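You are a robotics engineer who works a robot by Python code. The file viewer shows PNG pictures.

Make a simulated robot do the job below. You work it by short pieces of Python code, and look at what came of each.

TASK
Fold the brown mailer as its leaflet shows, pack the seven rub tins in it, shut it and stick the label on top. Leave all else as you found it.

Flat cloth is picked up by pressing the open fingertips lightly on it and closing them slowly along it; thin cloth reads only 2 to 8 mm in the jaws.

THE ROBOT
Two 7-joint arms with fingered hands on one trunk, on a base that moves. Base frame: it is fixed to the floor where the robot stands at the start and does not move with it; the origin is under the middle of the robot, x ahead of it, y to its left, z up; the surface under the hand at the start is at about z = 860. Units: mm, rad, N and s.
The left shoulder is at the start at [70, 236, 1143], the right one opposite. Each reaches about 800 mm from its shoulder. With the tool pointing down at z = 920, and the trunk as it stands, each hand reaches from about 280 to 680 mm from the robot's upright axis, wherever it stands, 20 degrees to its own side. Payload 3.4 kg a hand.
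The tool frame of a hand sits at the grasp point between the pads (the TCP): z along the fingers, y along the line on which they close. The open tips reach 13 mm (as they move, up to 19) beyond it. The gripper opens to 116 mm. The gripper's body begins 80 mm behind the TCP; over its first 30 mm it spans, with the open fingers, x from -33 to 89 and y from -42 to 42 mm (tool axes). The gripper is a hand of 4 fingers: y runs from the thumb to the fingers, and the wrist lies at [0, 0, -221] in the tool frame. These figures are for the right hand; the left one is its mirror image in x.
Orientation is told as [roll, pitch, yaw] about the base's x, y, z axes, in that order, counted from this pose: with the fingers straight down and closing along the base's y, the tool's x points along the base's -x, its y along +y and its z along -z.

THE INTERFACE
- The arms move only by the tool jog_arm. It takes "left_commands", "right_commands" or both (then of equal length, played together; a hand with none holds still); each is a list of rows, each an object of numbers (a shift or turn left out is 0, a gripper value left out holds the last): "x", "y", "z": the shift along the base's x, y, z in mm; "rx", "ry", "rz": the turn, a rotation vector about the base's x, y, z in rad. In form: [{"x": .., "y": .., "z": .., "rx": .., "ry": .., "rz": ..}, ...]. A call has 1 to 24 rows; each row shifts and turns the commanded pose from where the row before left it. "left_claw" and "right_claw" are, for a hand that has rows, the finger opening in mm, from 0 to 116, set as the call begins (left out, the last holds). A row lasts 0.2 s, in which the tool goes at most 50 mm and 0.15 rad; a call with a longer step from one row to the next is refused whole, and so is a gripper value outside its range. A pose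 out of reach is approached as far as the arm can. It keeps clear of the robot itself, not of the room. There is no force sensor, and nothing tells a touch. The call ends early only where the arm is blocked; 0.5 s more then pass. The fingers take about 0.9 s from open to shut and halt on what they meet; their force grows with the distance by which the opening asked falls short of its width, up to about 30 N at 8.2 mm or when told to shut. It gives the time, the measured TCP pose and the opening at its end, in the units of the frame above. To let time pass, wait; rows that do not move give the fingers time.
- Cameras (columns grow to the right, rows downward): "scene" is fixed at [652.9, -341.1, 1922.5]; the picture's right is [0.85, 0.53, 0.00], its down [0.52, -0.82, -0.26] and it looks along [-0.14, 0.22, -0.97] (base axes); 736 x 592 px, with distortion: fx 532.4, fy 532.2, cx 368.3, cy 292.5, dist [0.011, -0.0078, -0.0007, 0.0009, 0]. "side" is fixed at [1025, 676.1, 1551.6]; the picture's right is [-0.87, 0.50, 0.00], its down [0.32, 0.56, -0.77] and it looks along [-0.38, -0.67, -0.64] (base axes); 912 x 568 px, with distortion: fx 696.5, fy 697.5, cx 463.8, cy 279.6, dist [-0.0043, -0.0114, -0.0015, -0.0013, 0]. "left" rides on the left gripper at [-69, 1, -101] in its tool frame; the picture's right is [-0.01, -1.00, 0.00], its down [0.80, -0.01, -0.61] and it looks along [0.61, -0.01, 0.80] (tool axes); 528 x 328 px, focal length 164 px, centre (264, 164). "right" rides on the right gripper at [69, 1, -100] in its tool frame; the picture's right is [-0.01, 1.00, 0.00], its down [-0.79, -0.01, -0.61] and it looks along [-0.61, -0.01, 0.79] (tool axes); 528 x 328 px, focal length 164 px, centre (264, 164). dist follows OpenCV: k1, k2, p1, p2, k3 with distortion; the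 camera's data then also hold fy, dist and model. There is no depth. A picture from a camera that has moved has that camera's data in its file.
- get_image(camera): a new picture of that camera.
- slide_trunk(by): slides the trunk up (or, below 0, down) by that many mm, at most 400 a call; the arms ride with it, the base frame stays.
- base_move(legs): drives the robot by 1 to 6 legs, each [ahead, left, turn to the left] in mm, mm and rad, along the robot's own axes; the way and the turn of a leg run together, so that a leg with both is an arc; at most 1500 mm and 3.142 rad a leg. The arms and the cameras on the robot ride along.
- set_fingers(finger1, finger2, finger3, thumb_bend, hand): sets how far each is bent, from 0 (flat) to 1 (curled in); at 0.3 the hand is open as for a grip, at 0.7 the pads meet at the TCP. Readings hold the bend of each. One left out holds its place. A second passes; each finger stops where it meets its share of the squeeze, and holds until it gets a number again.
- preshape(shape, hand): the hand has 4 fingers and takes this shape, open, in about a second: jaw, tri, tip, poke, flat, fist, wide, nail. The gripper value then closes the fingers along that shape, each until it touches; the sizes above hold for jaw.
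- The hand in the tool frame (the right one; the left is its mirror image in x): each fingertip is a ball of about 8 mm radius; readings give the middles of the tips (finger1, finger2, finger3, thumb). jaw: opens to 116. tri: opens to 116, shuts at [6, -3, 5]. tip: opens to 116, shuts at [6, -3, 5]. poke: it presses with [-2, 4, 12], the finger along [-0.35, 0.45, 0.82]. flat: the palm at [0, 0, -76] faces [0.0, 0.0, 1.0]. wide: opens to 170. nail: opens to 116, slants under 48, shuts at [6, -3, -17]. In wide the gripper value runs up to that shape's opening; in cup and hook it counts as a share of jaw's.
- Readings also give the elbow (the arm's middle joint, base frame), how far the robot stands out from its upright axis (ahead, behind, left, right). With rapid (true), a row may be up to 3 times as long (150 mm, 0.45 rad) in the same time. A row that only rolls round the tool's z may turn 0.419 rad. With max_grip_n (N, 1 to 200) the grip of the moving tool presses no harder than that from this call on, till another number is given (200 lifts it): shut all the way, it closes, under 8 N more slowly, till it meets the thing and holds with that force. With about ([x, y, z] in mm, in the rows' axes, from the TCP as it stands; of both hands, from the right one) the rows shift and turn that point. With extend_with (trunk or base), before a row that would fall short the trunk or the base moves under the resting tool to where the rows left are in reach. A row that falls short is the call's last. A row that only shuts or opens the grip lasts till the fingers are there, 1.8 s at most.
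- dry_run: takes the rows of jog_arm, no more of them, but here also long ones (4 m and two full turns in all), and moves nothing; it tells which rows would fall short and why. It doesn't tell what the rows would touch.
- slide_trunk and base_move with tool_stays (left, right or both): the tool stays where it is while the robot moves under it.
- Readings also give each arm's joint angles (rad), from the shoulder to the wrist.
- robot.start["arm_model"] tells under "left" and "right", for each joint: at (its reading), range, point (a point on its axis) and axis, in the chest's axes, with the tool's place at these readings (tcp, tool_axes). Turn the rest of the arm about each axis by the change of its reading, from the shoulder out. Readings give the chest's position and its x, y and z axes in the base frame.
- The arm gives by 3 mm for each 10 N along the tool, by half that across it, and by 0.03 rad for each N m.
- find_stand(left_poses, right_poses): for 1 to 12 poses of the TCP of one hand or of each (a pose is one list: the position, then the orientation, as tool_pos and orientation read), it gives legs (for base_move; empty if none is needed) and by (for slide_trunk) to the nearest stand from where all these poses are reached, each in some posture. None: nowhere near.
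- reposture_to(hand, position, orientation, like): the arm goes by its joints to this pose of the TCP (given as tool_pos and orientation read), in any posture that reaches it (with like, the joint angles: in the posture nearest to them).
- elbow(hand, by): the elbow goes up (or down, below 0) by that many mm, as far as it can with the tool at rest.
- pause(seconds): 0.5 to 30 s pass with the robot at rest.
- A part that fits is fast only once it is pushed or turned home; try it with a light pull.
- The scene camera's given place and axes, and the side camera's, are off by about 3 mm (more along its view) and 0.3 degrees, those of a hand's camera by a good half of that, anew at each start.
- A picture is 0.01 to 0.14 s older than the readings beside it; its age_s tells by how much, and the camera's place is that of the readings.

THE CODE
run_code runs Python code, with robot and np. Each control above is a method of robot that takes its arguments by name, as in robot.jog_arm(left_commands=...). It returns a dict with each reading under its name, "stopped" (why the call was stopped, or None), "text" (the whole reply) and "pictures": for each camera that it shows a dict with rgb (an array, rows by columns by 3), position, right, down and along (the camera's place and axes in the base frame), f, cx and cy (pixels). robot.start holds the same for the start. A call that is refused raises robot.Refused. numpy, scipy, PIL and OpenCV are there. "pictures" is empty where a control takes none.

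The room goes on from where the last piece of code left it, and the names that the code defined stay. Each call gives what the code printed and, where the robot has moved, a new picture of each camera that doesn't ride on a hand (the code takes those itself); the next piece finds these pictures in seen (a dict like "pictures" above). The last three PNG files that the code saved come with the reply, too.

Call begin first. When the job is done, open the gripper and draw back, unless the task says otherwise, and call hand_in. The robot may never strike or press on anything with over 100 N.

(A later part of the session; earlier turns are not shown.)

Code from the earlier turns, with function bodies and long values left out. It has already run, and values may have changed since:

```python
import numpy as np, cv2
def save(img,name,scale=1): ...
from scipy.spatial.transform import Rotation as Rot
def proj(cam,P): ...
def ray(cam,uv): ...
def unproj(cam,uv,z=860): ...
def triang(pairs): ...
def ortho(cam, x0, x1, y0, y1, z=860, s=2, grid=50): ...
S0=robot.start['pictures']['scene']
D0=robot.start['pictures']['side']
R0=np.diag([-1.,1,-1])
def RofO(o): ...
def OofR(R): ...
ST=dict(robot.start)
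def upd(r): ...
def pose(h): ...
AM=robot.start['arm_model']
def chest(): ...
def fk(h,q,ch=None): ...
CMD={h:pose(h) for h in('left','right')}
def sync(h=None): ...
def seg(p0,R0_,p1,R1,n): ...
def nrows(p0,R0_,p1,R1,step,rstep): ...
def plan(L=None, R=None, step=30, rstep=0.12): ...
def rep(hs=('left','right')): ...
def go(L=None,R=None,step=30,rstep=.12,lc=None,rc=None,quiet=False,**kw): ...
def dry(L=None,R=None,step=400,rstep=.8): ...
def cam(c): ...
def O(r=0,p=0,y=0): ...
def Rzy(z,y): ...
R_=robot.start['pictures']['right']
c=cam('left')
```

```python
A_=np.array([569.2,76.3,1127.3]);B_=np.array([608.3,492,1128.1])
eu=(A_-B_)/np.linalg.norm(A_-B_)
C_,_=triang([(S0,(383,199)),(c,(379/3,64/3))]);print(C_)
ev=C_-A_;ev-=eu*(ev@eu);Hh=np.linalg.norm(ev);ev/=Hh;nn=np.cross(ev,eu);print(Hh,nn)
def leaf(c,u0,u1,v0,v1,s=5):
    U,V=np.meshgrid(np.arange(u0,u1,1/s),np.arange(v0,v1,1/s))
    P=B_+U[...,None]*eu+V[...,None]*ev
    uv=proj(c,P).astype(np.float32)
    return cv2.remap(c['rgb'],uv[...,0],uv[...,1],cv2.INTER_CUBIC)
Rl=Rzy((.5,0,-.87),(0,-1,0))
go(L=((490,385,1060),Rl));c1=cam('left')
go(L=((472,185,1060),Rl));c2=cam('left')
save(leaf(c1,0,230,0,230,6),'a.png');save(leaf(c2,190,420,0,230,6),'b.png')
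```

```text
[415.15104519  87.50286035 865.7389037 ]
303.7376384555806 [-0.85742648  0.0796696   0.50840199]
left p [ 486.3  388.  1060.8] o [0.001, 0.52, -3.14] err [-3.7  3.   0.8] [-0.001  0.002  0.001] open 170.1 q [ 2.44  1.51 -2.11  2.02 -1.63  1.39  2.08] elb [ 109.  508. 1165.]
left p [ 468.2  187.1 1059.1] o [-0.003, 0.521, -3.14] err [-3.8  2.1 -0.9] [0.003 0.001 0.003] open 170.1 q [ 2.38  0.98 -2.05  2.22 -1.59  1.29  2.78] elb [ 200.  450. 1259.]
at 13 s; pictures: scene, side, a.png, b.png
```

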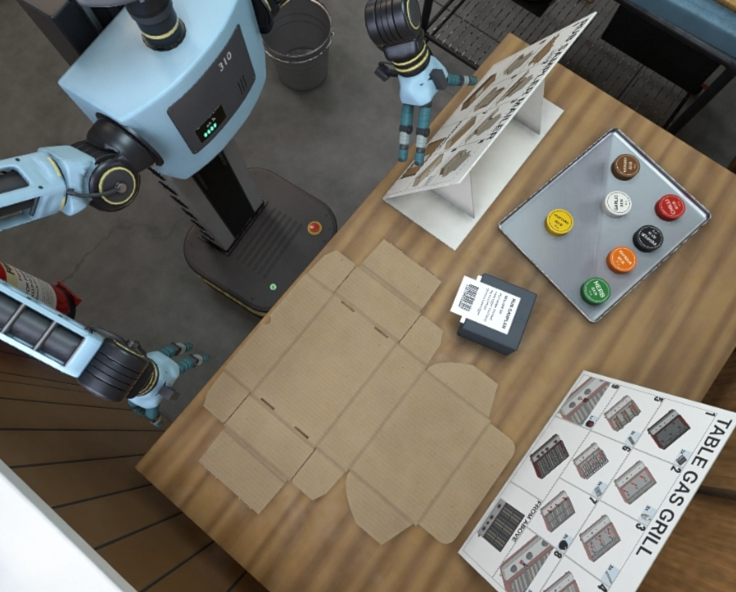

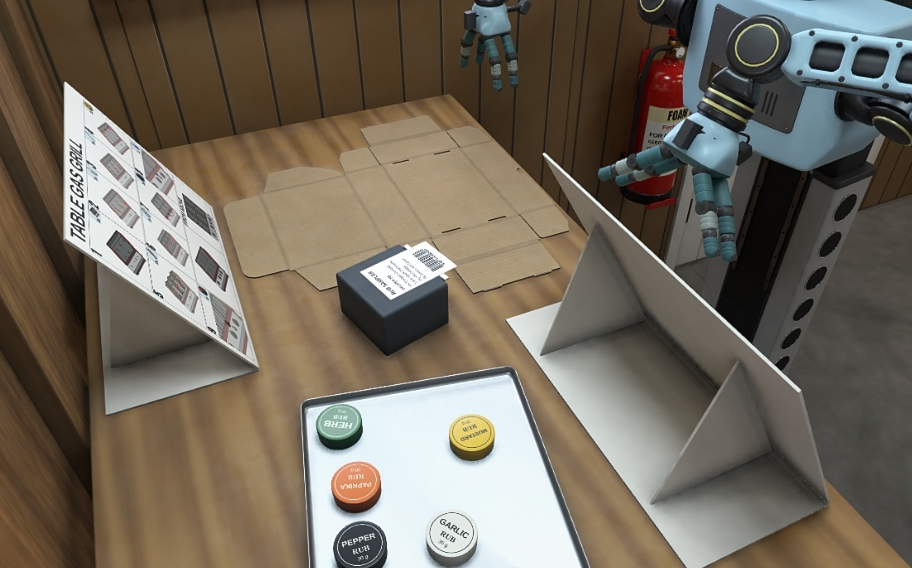

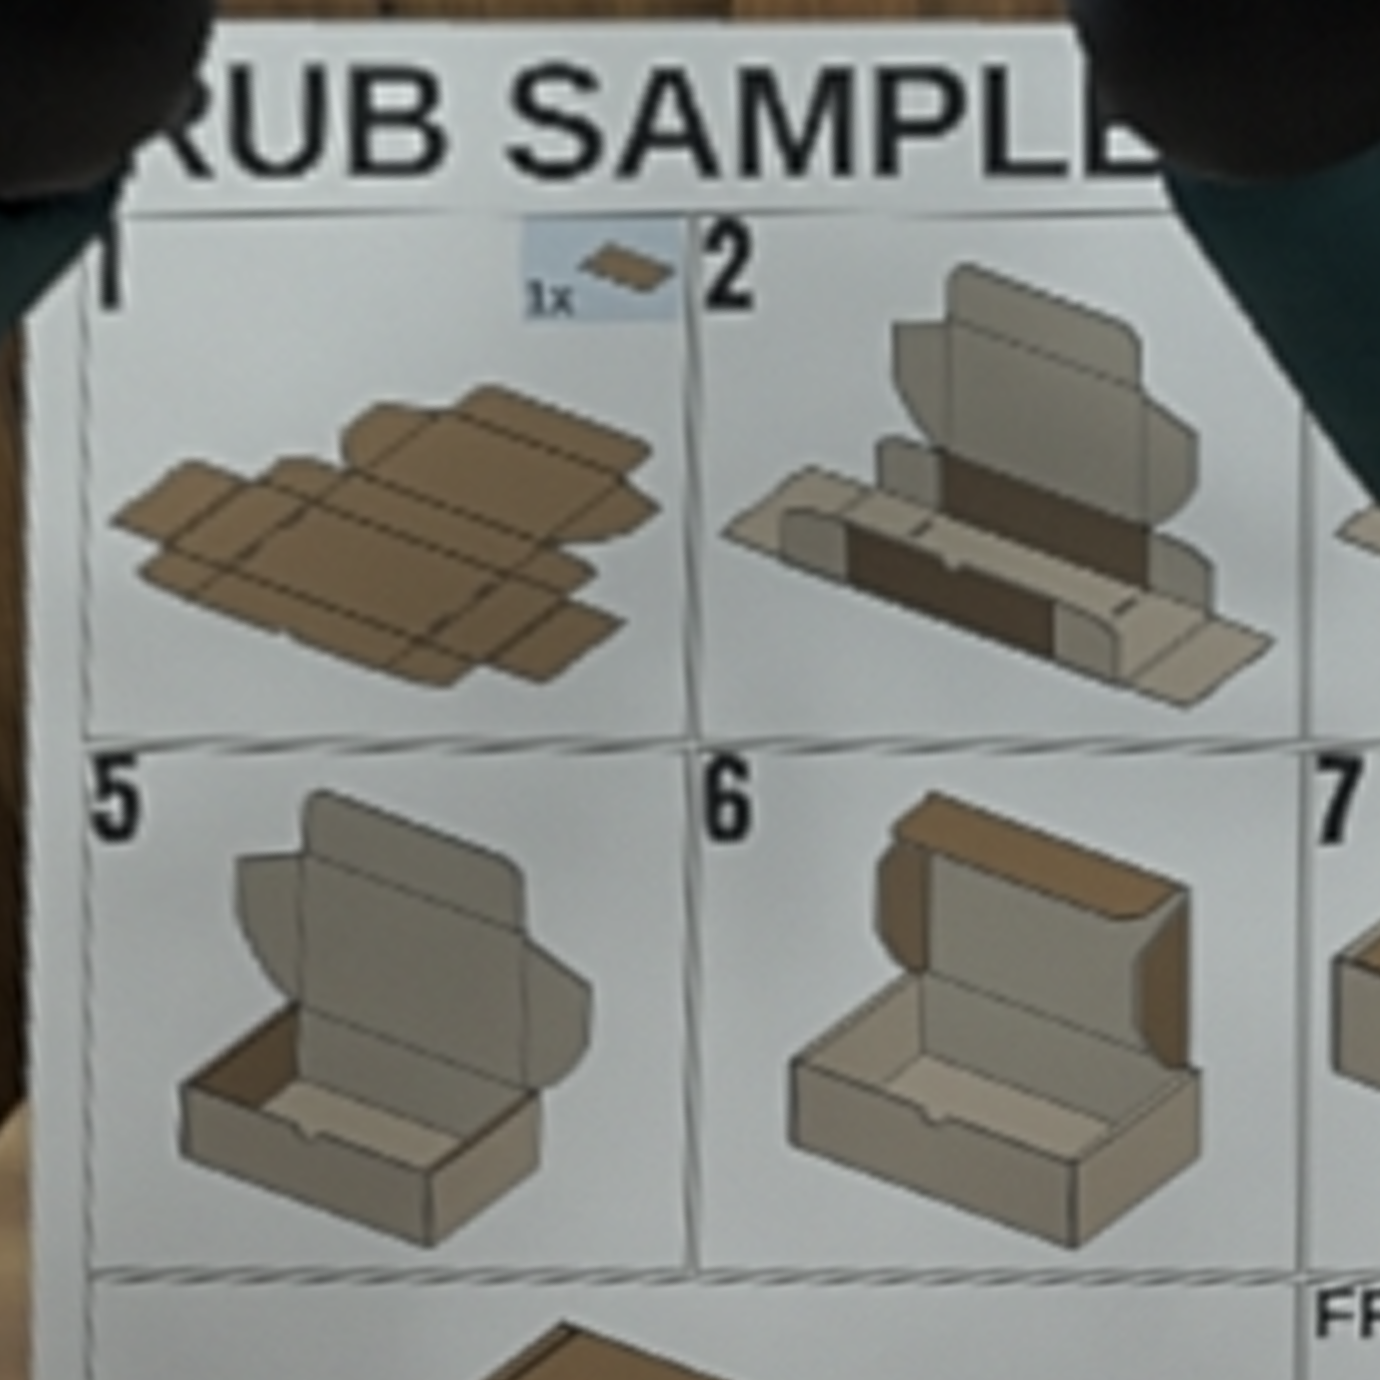

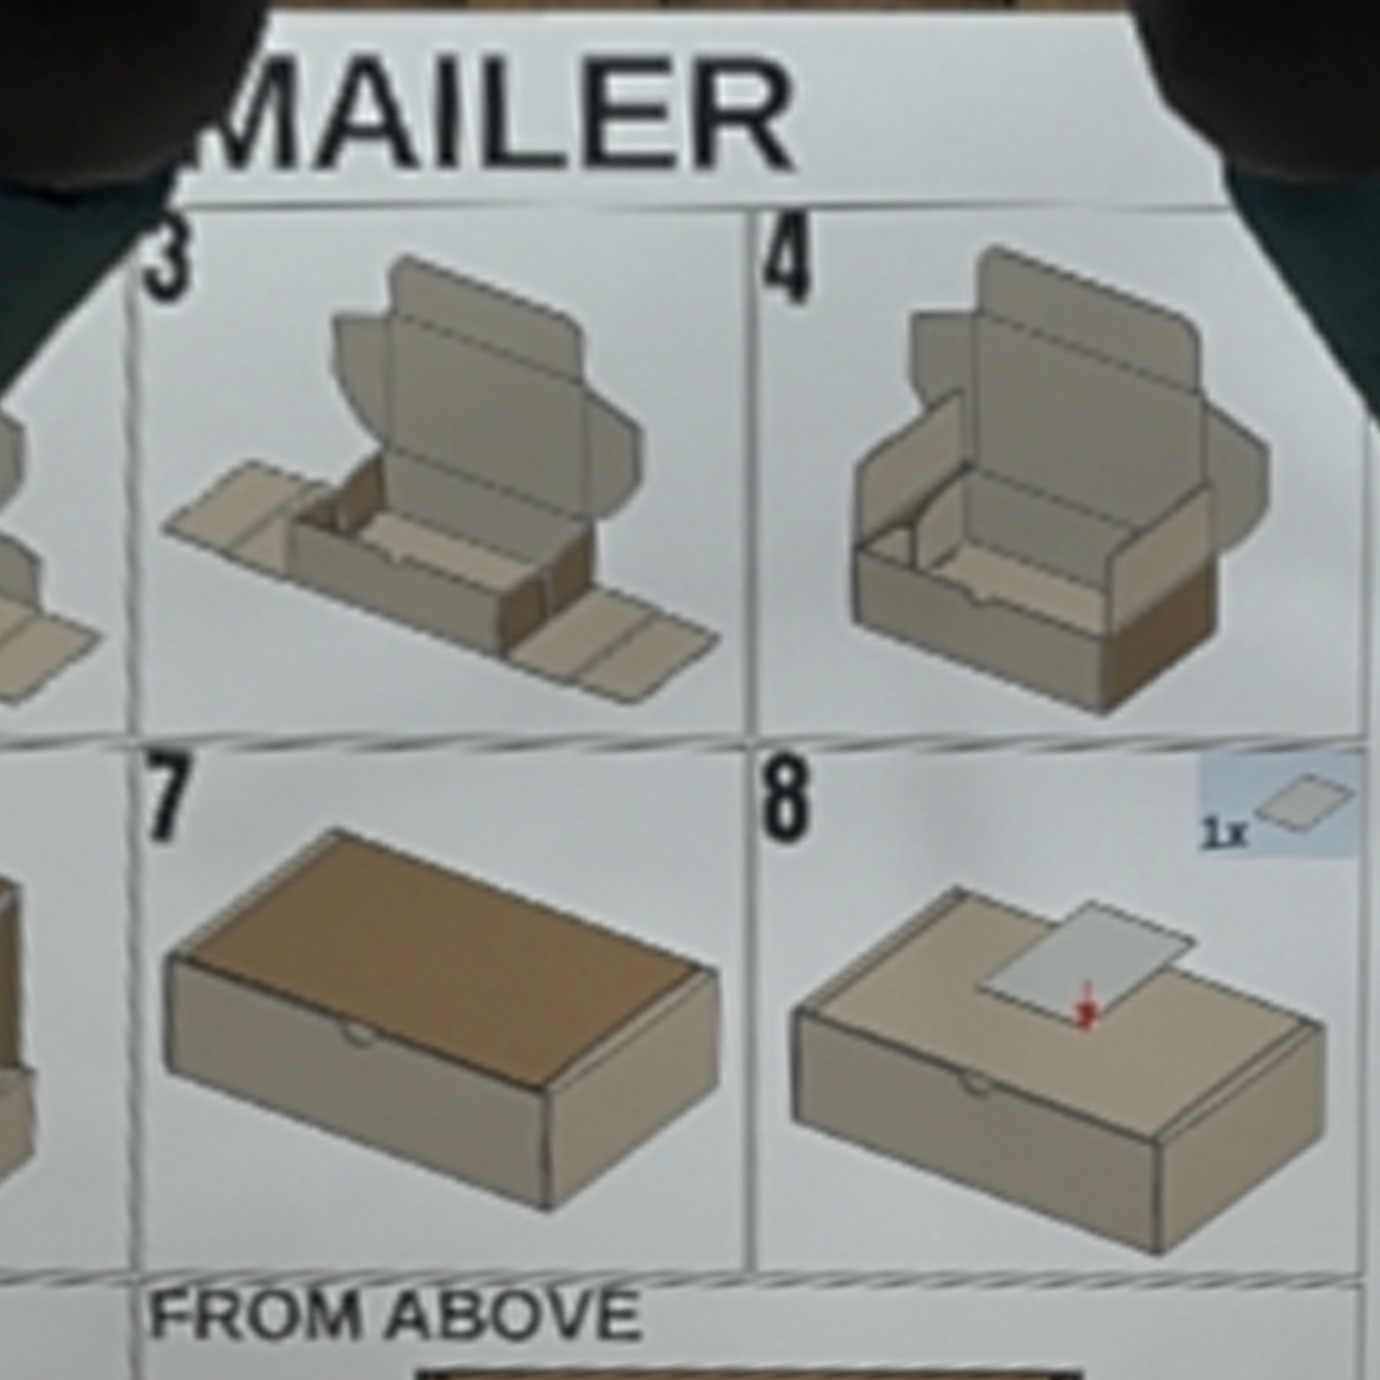

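```python
save(np.hstack([leaf(c1,0,210,200,305,4),leaf(c2,210,420,200,305,4)]),'a.png')
go(L=((400,200,1150),Rl))
upd(robot.preshape(shape='jaw',hand='left'))
print(ST['text'])
```

```text
left p [ 395.9  203.4 1152. ] o [0.001, 0.523, -3.14] err [-4.1  3.4  2. ] [-0.001 -0.001  0.001] open 170.1 q [ 2.62  1.1  -1.89  2.28 -1.29  1.54  2.71] elb [ 154.  464. 1269.]
t: 14.9
left_tool_pos: [395.5, 203.4, 1151.9]
left_orientation: [-0.001, 0.521, -3.139]
left_opening: 115.4
left_shape: jaw
left_bend: [0.29, 0.29, 0.29, 0.3]
left_fingertips: [[-19.3, 67.0, 4.0], [19.4, 66.8, 4.0], [19.6, -66.3, 4.0], [-19.7, -67.7, 3.7]]
left_joint angles: [2.621, 1.098, -1.885, 2.279, -1.29, 1.543, 2.71]
left_elbow: [154.3, 463.9, 1269.0]
right_tool_pos: [316.1, -456.4, 982.2]
right_orientation: [0.001, 0.002, 0.0]
right_opening: 116.0
right_shape: jaw
right_bend: [0.3, 0.3, 0.3, 0.3]
right_fingertips: [[19.0, 65.6, 4.9], [-18.9, 66.2, 4.7], [-18.7, -65.8, 5.0], [18.7, -65.6, 5.2]]
right_joint angles: [0.337, 2.344, -0.597, 2.115, -0.97, 1.124, 1.609]
right_elbow: [32.1, -444.6, 1322.0]
trunk travel left (down, up): [-650.0, 290.0]
robot x, y, heading: [2.4, -0.1, 0.002]
stands out: [426.0, 263.0, 532.0, 532.0]
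chest position: [1.1, -1.1, 1143.1]
chest axes: [[1.0, 0.0, -0.0013], [0.0, 1.0, 0.0005], [0.0013, -0.0005, 1.0]]
at 15 s; pictures: scene, side, a.png
```

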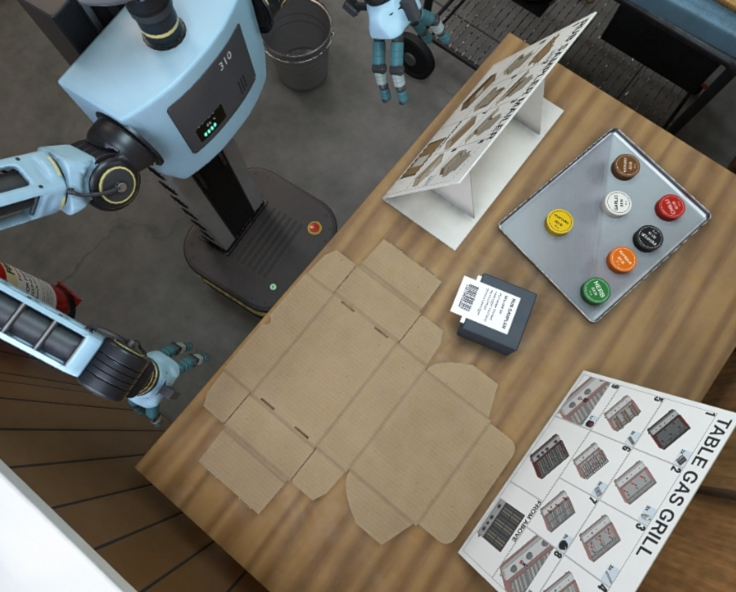

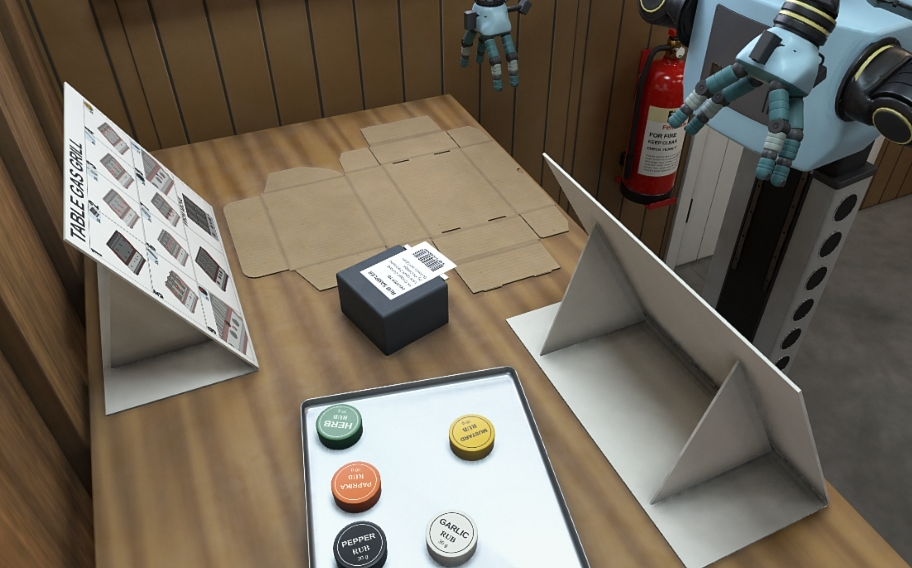

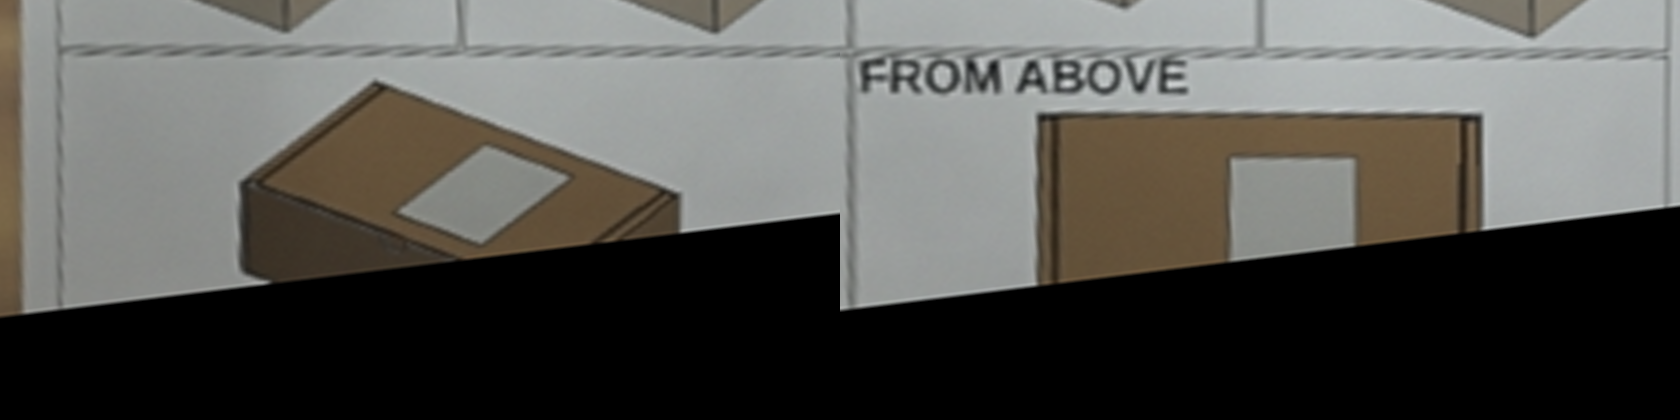

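```python
print('base', [np.round(unproj(R_,uv,z)) for uv,z in[((370,30),30),((325,22),30),((440,2),60)]])
print('base scene',[np.round(triang([(S0,(314,228)),(R_,(421,2))])[0]),np.round(triang([(S0,(273,287)),(R_,(355,1))])[0])])
for uv in[(236,70),(222,94),(428,91),(447,98)]: print(uv,np.round(unproj(R_,uv,0)),np.round(unproj(R_,uv,200)))
for sh in['nail','tip','poke','flat','fist','jaw']:
    upd(robot.preshape(shape=sh,hand='right'));print(sh,ST['right_opening'],ST['right_bend'],ST['right_fingertips'])
    if sh in('nail','jaw'):
        for o in(80,48,30,15,0):
            go(R=(None,None),rc=o,quiet=True);print('  ',o,ST['right_opening'],ST['right_bend'],ST['right_fingertips'])
for b in(0,.15,.3,.5,.6,.7):
    upd(robot.set_fingers(finger1=b,finger2=b,finger3=b,thumb_bend=b,hand='right'));print(b,ST['right_fingertips'])
for b in(.8,.9,1):
    upd(robot.set_fingers(finger1=b,finger2=b,finger3=0.3,thumb_bend=.3,hand='right'));print(b,ST['right_fingertips'])
upd(robot.preshape(shape='jaw',hand='right'))
```

```text
base [array([213.,  73.,  30.]), array([ 181., -158.,   30.]), array([119., 334.,  60.])]
base scene [array([138., 132., 232.]), array([ 133., -110.,  218.])]
(236, 70) [ 386. -618.    0.] [ 360. -588.  200.]
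(222, 94) [ 516. -720.    0.] [ 466. -671.  200.]
(428, 91) [509. 561.   0.] [461. 373. 200.]
(447, 98) [552. 707.   0.] [496. 492. 200.]
nail 116.0 [0.3, 0.3, 0.3, 0.3] [[19.0, 65.6, 4.9], [-18.9, 66.2, 4.7], [-18.7, -65.8, 5.0], [18.7, -65.6, 5.2]]
   80 81.0 [0.42, 0.42, 0.42, 0.42] [[19.3, 48.1, 4.9], [-18.3, 47.5, 5.6], [-19.9, -48.2, 5.2], [19.1, -47.5, 5.2]]
   48 47.2 [0.58, 0.58, 0.58, 0.48] [[19.2, 27.8, -13.9], [-19.0, 26.9, -13.9], [-18.6, -28.0, -14.3], [19.0, -27.7, -14.0]]
   30 29.7 [0.64, 0.64, 0.64, 0.48] [[19.2, 22.2, -17.9], [-19.2, 22.2, -17.7], [-19.0, -21.6, -17.1], [18.9, -23.1, -17.3]]
   15 14.7 [0.71, 0.71, 0.71, 0.48] [[18.9, 14.9, -16.6], [-19.0, 16.2, -17.4], [-18.7, -16.7, -16.6], [18.5, -16.1, -16.5]]
   0 0.0 [0.77, 0.77, 0.77, 0.56] [[19.0, 5.0, -19.3], [-19.1, 5.2, -18.1], [-19.1, -5.1, -19.0], [19.0, -3.9, -19.5]]
tip 114.1 [0.33, 0.33, 0.33, 0.31] [[19.5, 61.7, 6.3], [-18.8, 62.0, 5.7], [-19.2, -62.3, 6.2], [19.1, -63.0, 5.6]]
poke 0.0 [0.72, 0.73, 0.73, 0.24] [[18.1, 12.5, -17.3], [-19.4, 11.9, -16.7], [-18.8, -11.8, -16.7], [2.3, 2.3, 6.4]]
flat 0.0 [0.6, 0.64, 0.64, 0.0] [[18.7, 17.3, 13.9], [-19.1, 11.4, 13.4], [-19.1, -11.2, 13.2], [9.0, 18.0, 3.1]]
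fist 0.0 [0.79, 0.69, 0.69, 0.7] [[19.3, -13.8, 1.7], [-19.0, 4.0, 11.4], [-18.6, -4.3, 11.0], [8.2, -1.9, 6.4]]
jaw 115.1 [0.41, 0.37, 0.39, 0.3] [[18.8, 49.3, 10.7], [-18.9, 55.1, 8.8], [-19.3, -52.1, 8.5], [15.7, -58.3, 8.3]]
   80 78.3 [0.43, 0.43, 0.43, 0.43] [[19.1, 46.9, 5.1], [-19.2, 47.4, 4.2], [-18.6, -47.4, 5.3], [18.7, -47.7, 3.7]]
   48 40.8 [0.58, 0.58, 0.57, 0.55] [[19.2, 26.2, 4.0], [-19.1, 25.6, 4.3], [-18.7, -26.2, 4.1], [18.5, -27.9, 3.8]]
   30 30.5 [0.6, 0.6, 0.6, 0.6] [[18.8, 22.5, 3.7], [-19.0, 22.3, 3.8], [-18.8, -22.0, 4.1], [19.2, -23.0, 5.3]]
   15 15.0 [0.66, 0.66, 0.65, 0.65] [[19.0, 14.2, 3.8], [-19.2, 15.2, 3.9], [-19.5, -15.7, 4.3], [18.9, -14.6, 4.6]]
   0 0.2 [0.71, 0.71, 0.72, 0.7] [[19.4, 6.6, 4.2], [-18.5, 6.6, 4.1], [-19.3, -4.6, 3.7], [19.0, -4.0, 4.3]]
0 [[18.8, 63.0, 4.8], [-19.1, 63.1, 5.5], [-19.0, -62.4, 4.2], [18.7, -91.5, -10.4]]
0.15 [[18.1, 79.8, -2.1], [-18.9, 79.3, -2.4], [-19.0, -79.9, -2.2], [18.8, -79.6, -2.0]]
0.3 [[19.6, 66.4, 5.2], [-19.0, 66.2, 5.4], [-19.7, -66.5, 5.0], [18.5, -65.6, 5.6]]
0.5 [[18.8, 43.7, 6.1], [-19.0, 43.8, 6.4], [-19.3, -42.1, 5.9], [19.9, -37.7, 4.5]]
0.6 [[19.2, 22.9, 4.3], [-18.6, 22.2, 4.4], [-19.0, -23.3, 5.0], [19.3, -22.4, 5.0]]
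0.7 [[18.8, 8.5, 4.8], [-18.1, 9.2, 4.3], [-19.0, -9.2, 4.9], [18.9, -8.8, 4.9]]
0.8 [[18.9, -7.1, -8.4], [-19.6, -7.8, -7.7], [-19.4, -57.4, 5.9], [19.4, -66.2, 5.8]]
0.9 [[19.1, -17.4, -22.7], [-19.0, -17.1, -22.7], [-19.2, -65.4, 4.4], [19.4, -66.2, 5.8]]
1 [[19.2, -20.7, -40.0], [-18.7, -21.4, -41.2], [-19.2, -65.4, 4.4], [19.4, -66.2, 5.8]]
at 45 s; pictures: scene, side
```

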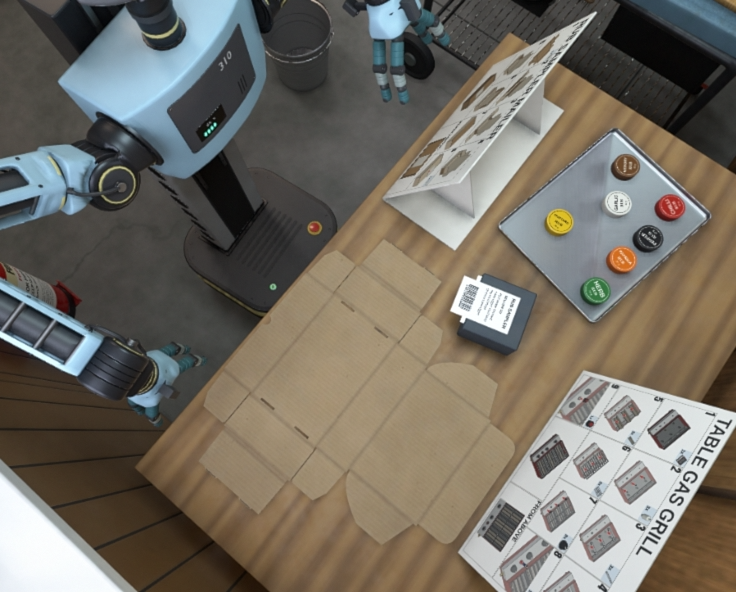

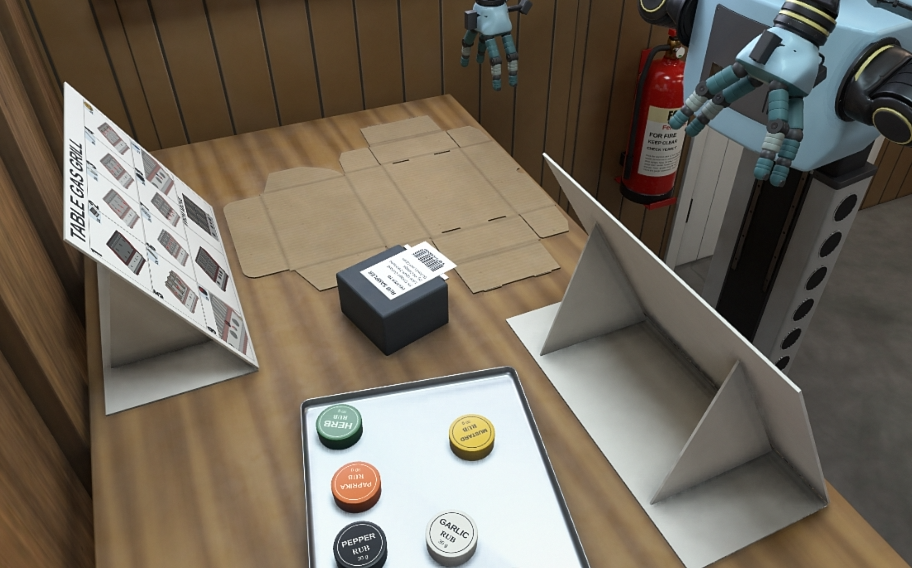

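```python
for uv in[(166,416),(172,424),(0,280),(75,318)]: print(uv,np.round(unproj(S0,uv,0)))
for uv in[(0,453),(70,524),(137,591)]: print(uv,[np.round(unproj(S0,uv,z)) for z in(1300,1450,1600)])
print('ext',triang([(S0,(70,303)),(D0,(648,203))]))
for uv in[(100,2),(195,3)]: print(uv,[np.round(unproj(D0,uv,z)) for z in(1300,1150,1050)])
go(L=[((380,150,1180),O(0,0,170)),((400,50,1150),O(0,0,90))],step=40,rstep=.14)
go(L=((420,0,1150),Rzy((0,-1,-.1),(-1,0,0))),step=40,rstep=.14)
c=cam('left');save(c['rgb'][::-1,::-1].copy(),'l.png',3);cw=c
```

```text
(166, 416) [  18. -668.    0.]
(172, 424) [  52. -679.    0.]
(0, 280) [-815. -605.    0.]
(75, 318) [-482. -567.    0.]
(0, 453) [array([ 315., -578., 1300.]), array([ 397., -521., 1450.]), array([ 478., -464., 1600.])]
(70, 524) [array([ 430., -593., 1300.]), array([ 483., -532., 1450.]), array([ 537., -472., 1600.])]
(137, 591) [array([ 532., -606., 1300.]), array([ 561., -542., 1450.]), array([ 590., -478., 1600.])]
ext (array([-246.41397709, -488.5972777 ,  460.63721358]), [1.3989352800913804, 1.4627750644849333])
(100, 2) [array([ 983., -183., 1300.]), array([ 958., -695., 1150.]), array([  942., -1036.,  1050.])]
(195, 3) [array([ 895., -128., 1300.]), array([ 818., -607., 1150.]), array([ 766., -926., 1050.])]
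left p [ 395.8   50.8 1151.5] o [0.003, -0.004, 1.567] err [-4.2  0.8  1.5] [ 0.004  0.003 -0.004] open 115.7 q [ 2.22  0.43 -1.61  1.63 -0.96  1.76  1.25] elb [ 280.  323. 1297.]
left p [ 417.     1.6 1151. ] o [0.012, 1.469, 1.582] err [-3.   1.6  1. ] [ 0.002  0.001 -0.001] open 115.7 q [ 1.38  1.04 -1.24  2.06 -0.46  0.64  0.48] elb [ 231.  459. 1117.]
at 52 s; pictures: scene, side, l.png
```

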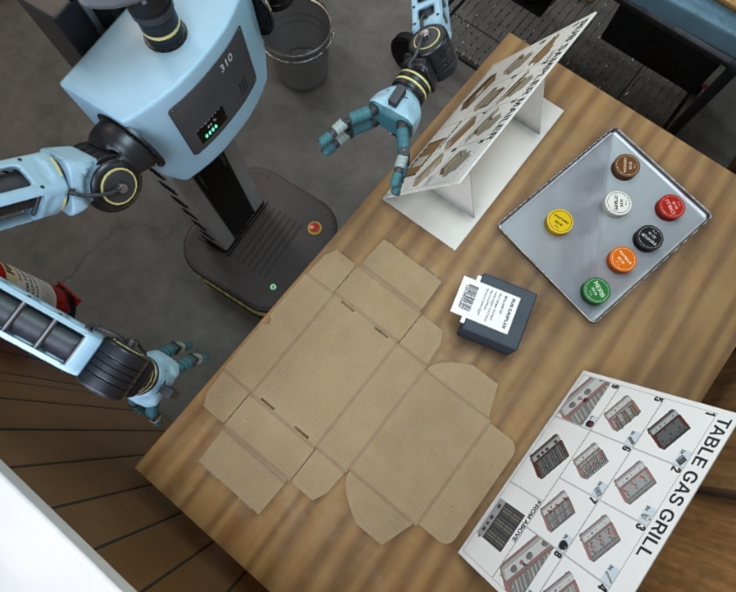

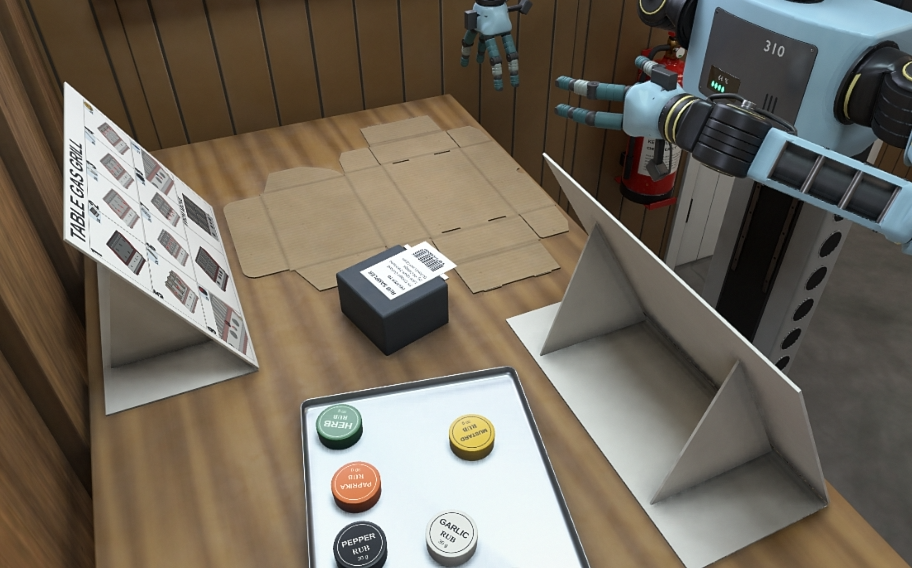

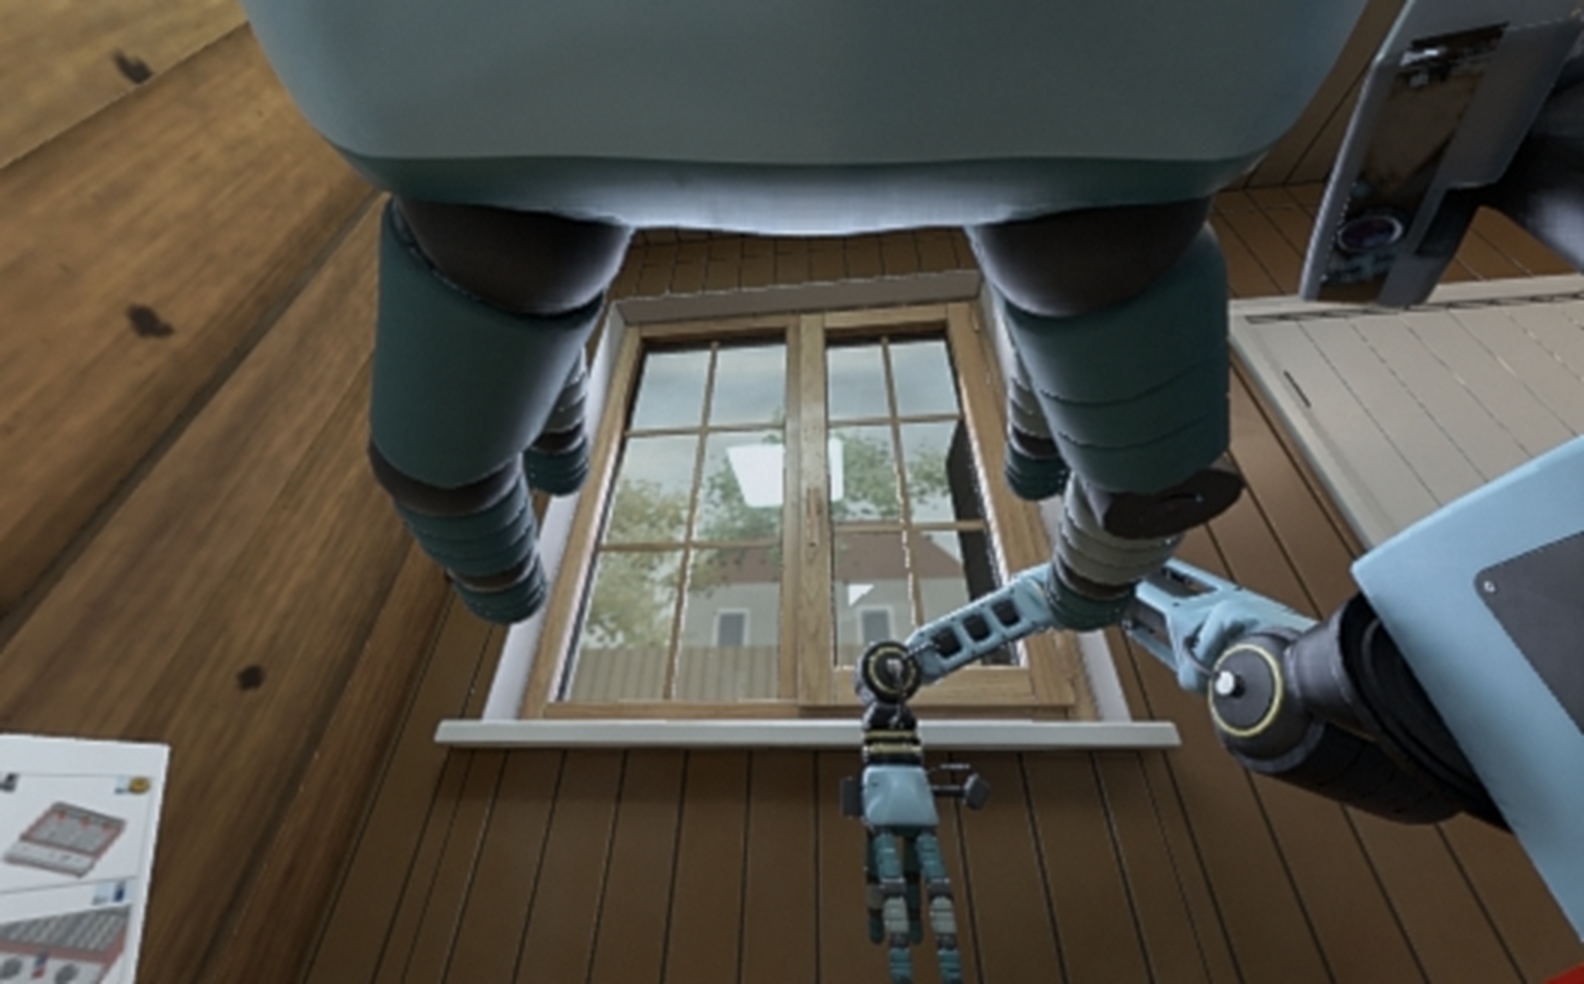

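```python
TH=np.radians(-6.0);TO=np.array([510.6,-279.3,860.])
RT=Rot.from_euler('z',TH).as_matrix()
def T2B(p): return TO+RT@np.asarray(p,float)
def B2T(p): return (np.asarray(p,float)-TO)@RT
def crop(c,uv,w,h,s):
    M=np.array([[1/s,0,uv[0]-w/2],[0,1/s,uv[1]-h/2]])
    return cv2.warpAffine(c['rgb'],M,(int(w*s),int(h*s)),flags=cv2.INTER_CUBIC|cv2.WARP_INVERSE_MAP)
def gam(im,g=.6): return (255*(im/255.)**g).astype(np.uint8)
go(R=((410,-250,1080),O(0,0,90)),step=40,rstep=.14)
upd(robot.preshape(shape='wide',hand='left'));upd(robot.preshape(shape='nail',hand='right'))
go(R=((418,-75,1060),O(0,0,90)),rc=40);upd(robot.pause(seconds=1));print(ST['right_fingertips'])
c=cam('left');print(c['position']);save(gam(c['rgb'][::-1,::-1].copy()),'l.png',3)
c=cam('right');save(gam(c['rgb']),'r.png',3)
```

```text
right p [ 410.8 -247.5 1080.7] o [0.005, -0.004, 1.569] err [0.8 2.5 0.7] [ 0.004  0.005 -0.002] open 115.9 q [-0.32  2.35  0.58  1.93 -0.83  1.44  0.67] elb [ 157. -417. 1327.]
right p [ 415.6  -86.8 1061.1] o [0.002, 0.001, 1.574] err [ -2.4 -11.8   1.1] [-0.001  0.002  0.003] open 39.2 q [-1.16  2.56  1.55  1.81 -1.18  1.69  1.25] elb [ 295. -359. 1235.]
[[19.1, 26.4, -16.0], [-18.9, 26.2, -16.2], [-19.7, -26.0, -14.5], [18.2, -26.4, -16.8]]
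[ 416.   109.7 1092.2]
at 60 s; pictures: scene, side, l.png, r.png
```

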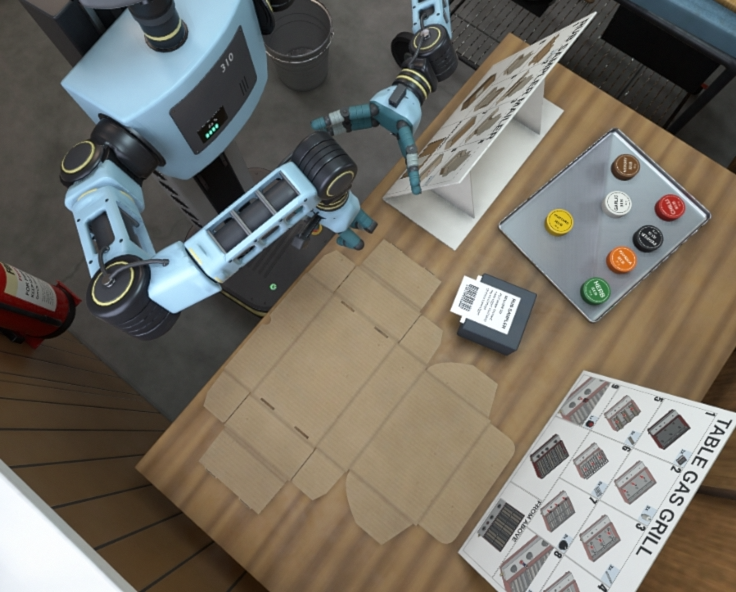

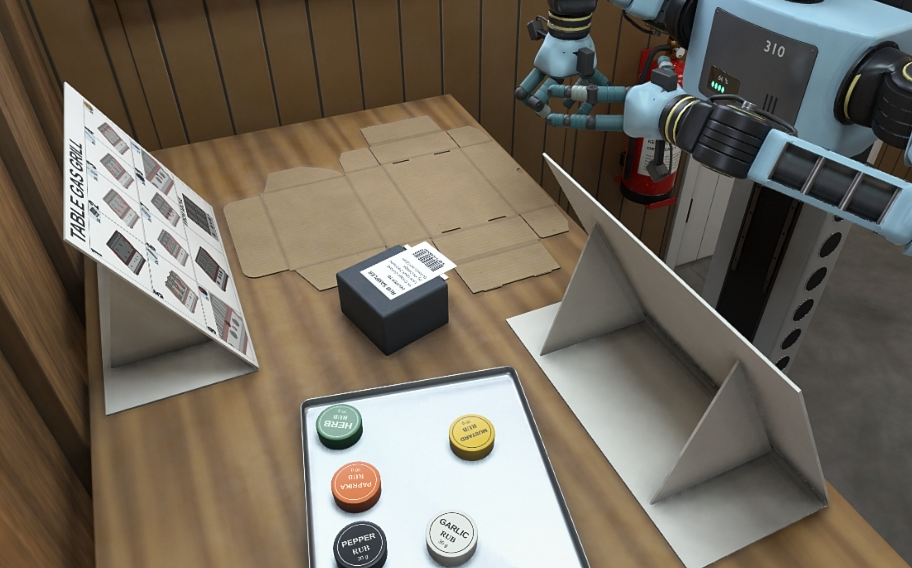

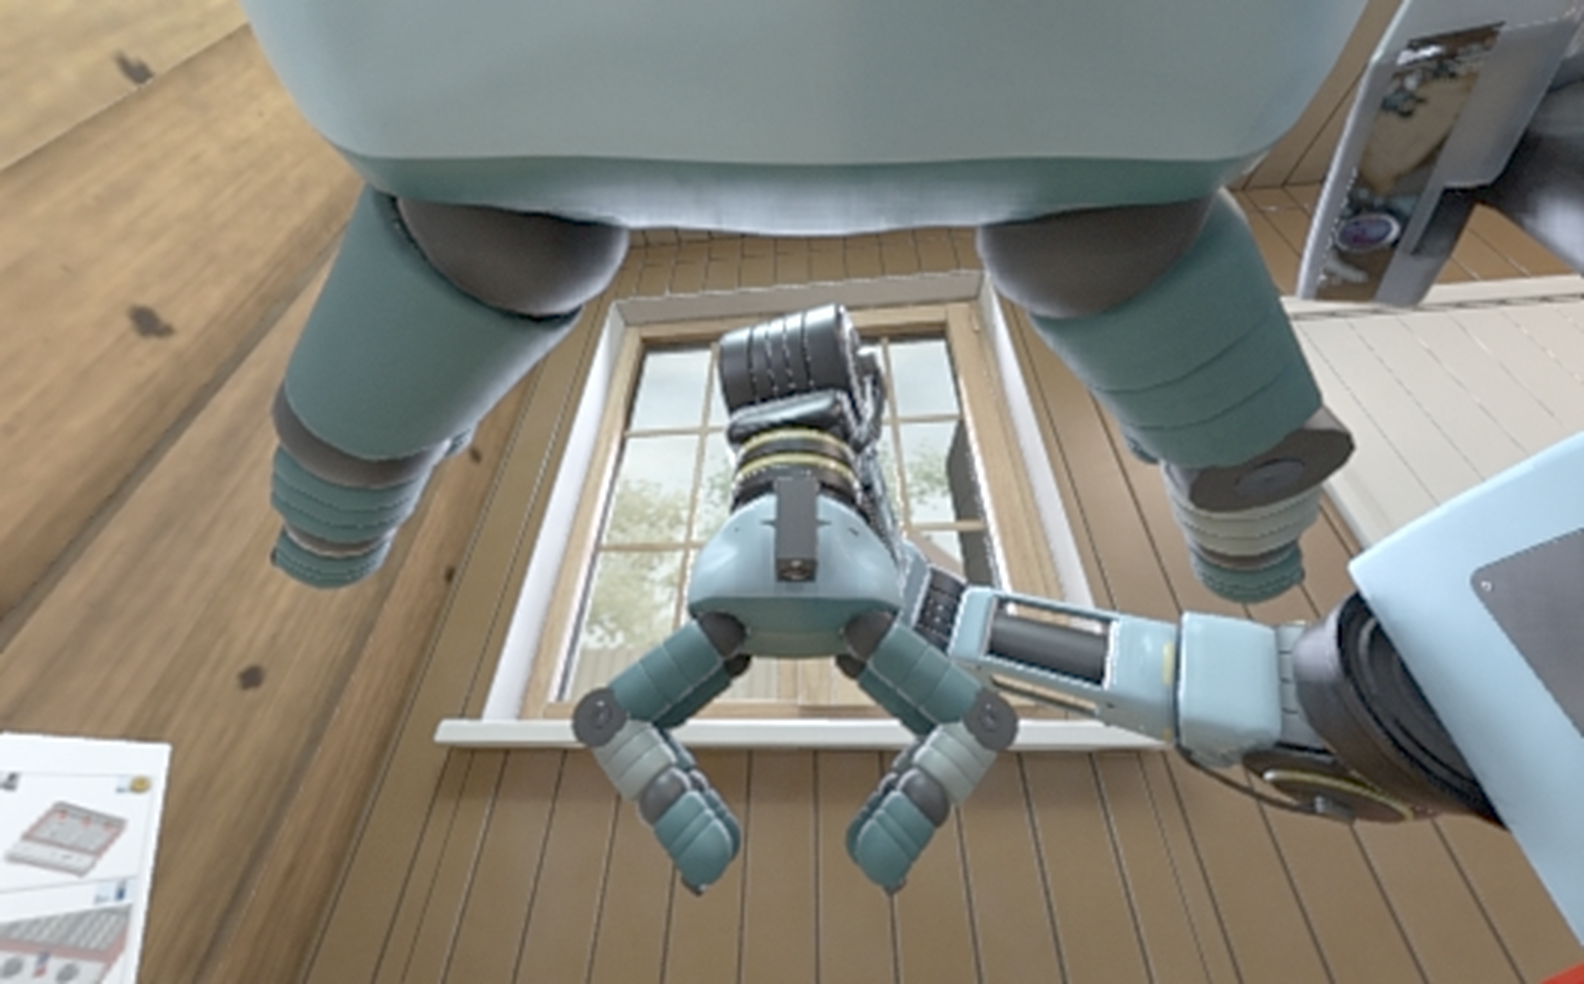

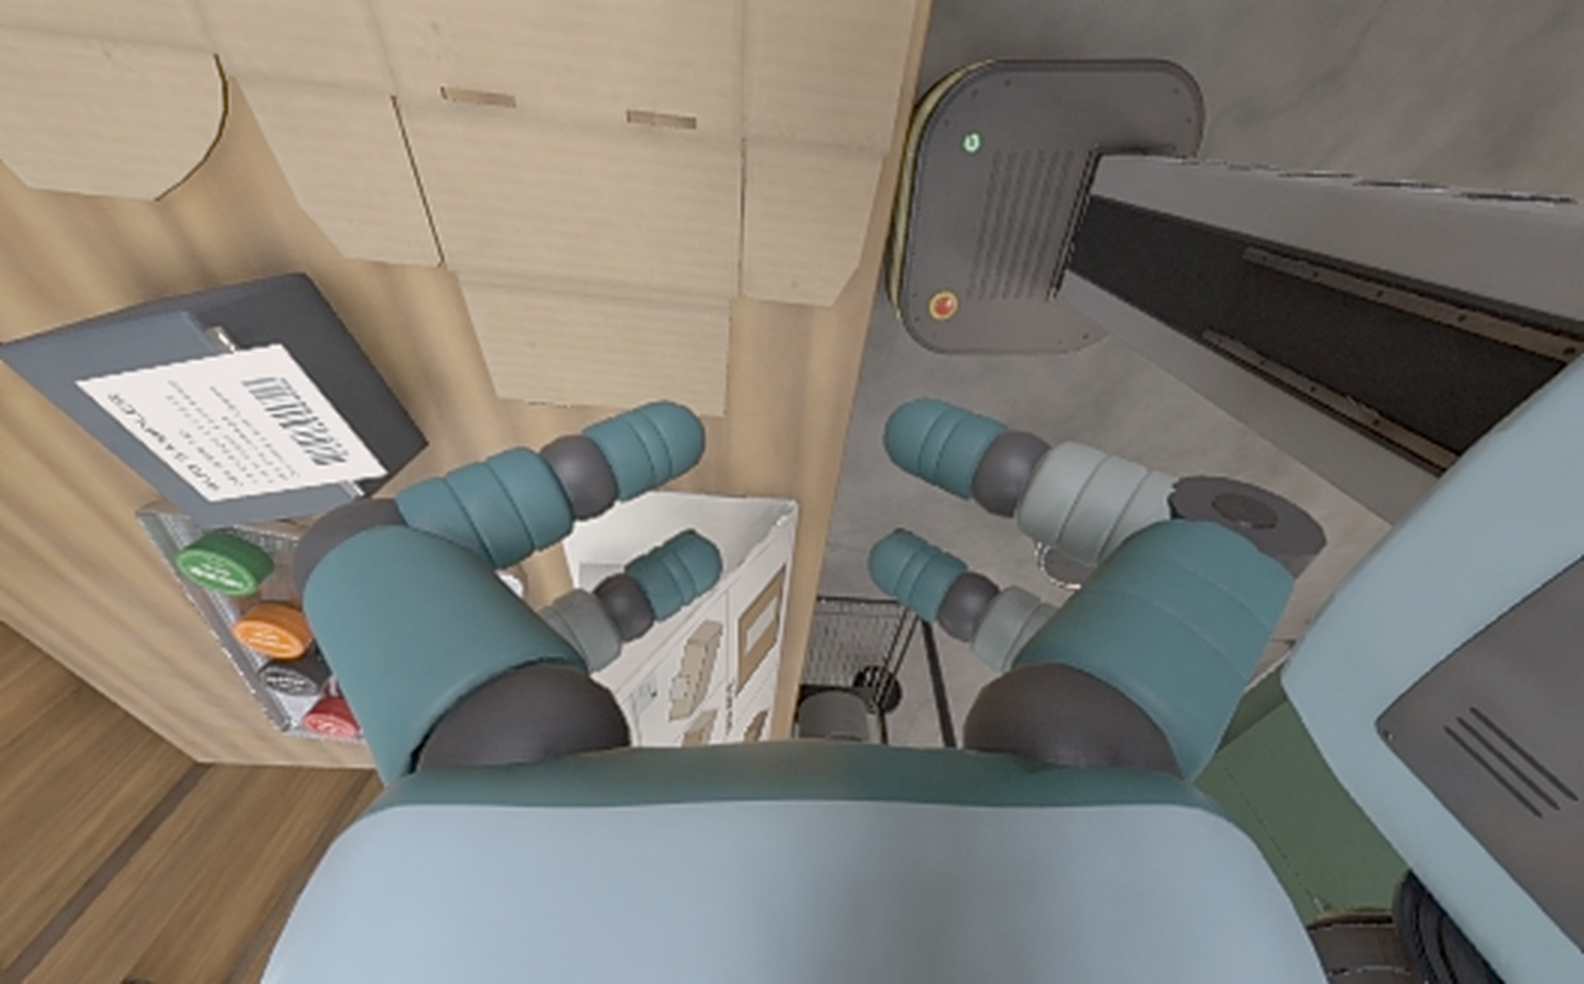

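```python
def profile(c,xp=-19,s=5):
    p,R=pose('right')
    Y,Z=np.meshgrid(np.arange(-100,100,1/s),np.arange(-110,30,1/s))
    P=p+np.stack([np.full_like(Y,xp),Y,Z],-1)@R.T
    uv=proj(c,P).astype(np.float32);im=np.ascontiguousarray(gam(cv2.remap(c['rgb'],uv[...,0],uv[...,1],cv2.INTER_CUBIC)))
    for y in range(-100,100,10):
        for z in range(-110,30,10): cv2.circle(im,(int((y+100)*s),int((z+110)*s)),3 if (y%50==0 and z%50==0) else 1,(255,255,0),-1)
    for t in ST['right_fingertips']:
        if t[0]<0: cv2.circle(im,(int((t[1]+100)*s),int((t[2]+110)*s)),8*s,(255,0,0),1)
    return im
sync('right')
ims=[profile(cam('left'),s=4)]
upd(robot.preshape(shape='jaw',hand='right'));upd(robot.pause(seconds=1));ims.append(profile(cam('left'),s=4))
go(R=(None,None),rc=20,quiet=True);upd(robot.pause(seconds=1));ims.append(profile(cam('left'),s=4))
upd(robot.set_fingers(finger1=1,finger2=1,finger3=0,thumb_bend=0,hand='right'));upd(robot.pause(seconds=1));ims.append(profile(cam('left'),s=4));print(ST['right_fingertips'])
save(np.vstack([np.hstack(ims[:2]),np.hstack(ims[2:])]),'a.png')
upd(robot.preshape(shape='poke',hand='right'));upd(robot.pause(seconds=1.5));ims=[profile(cam('left'),s=4)];print(ST['right_fingertips'])
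upd(robot.preshape(shape='flat',hand='right'));upd(robot.pause(seconds=1.5));ims.append(profile(cam('left'),s=4));print(ST['right_fingertips'])
save(np.hstack(ims),'b.png')
upd(robot.preshape(shape='jaw',hand='right'))
```

```text
[[19.0, -22.2, -39.2], [-19.1, -21.7, -39.5], [-19.0, -92.6, -11.2], [18.3, -91.9, -11.7]]
[[19.0, 13.3, -21.2], [-19.3, 11.0, -21.8], [-18.3, -13.3, -21.2], [1.2, 0.9, 5.9]]
[[19.9, 20.7, 14.1], [-18.4, 9.7, 12.7], [-18.1, -9.7, 12.0], [8.9, 18.4, 2.3]]
at 74 s; pictures: scene, side, a.png, b.png
```

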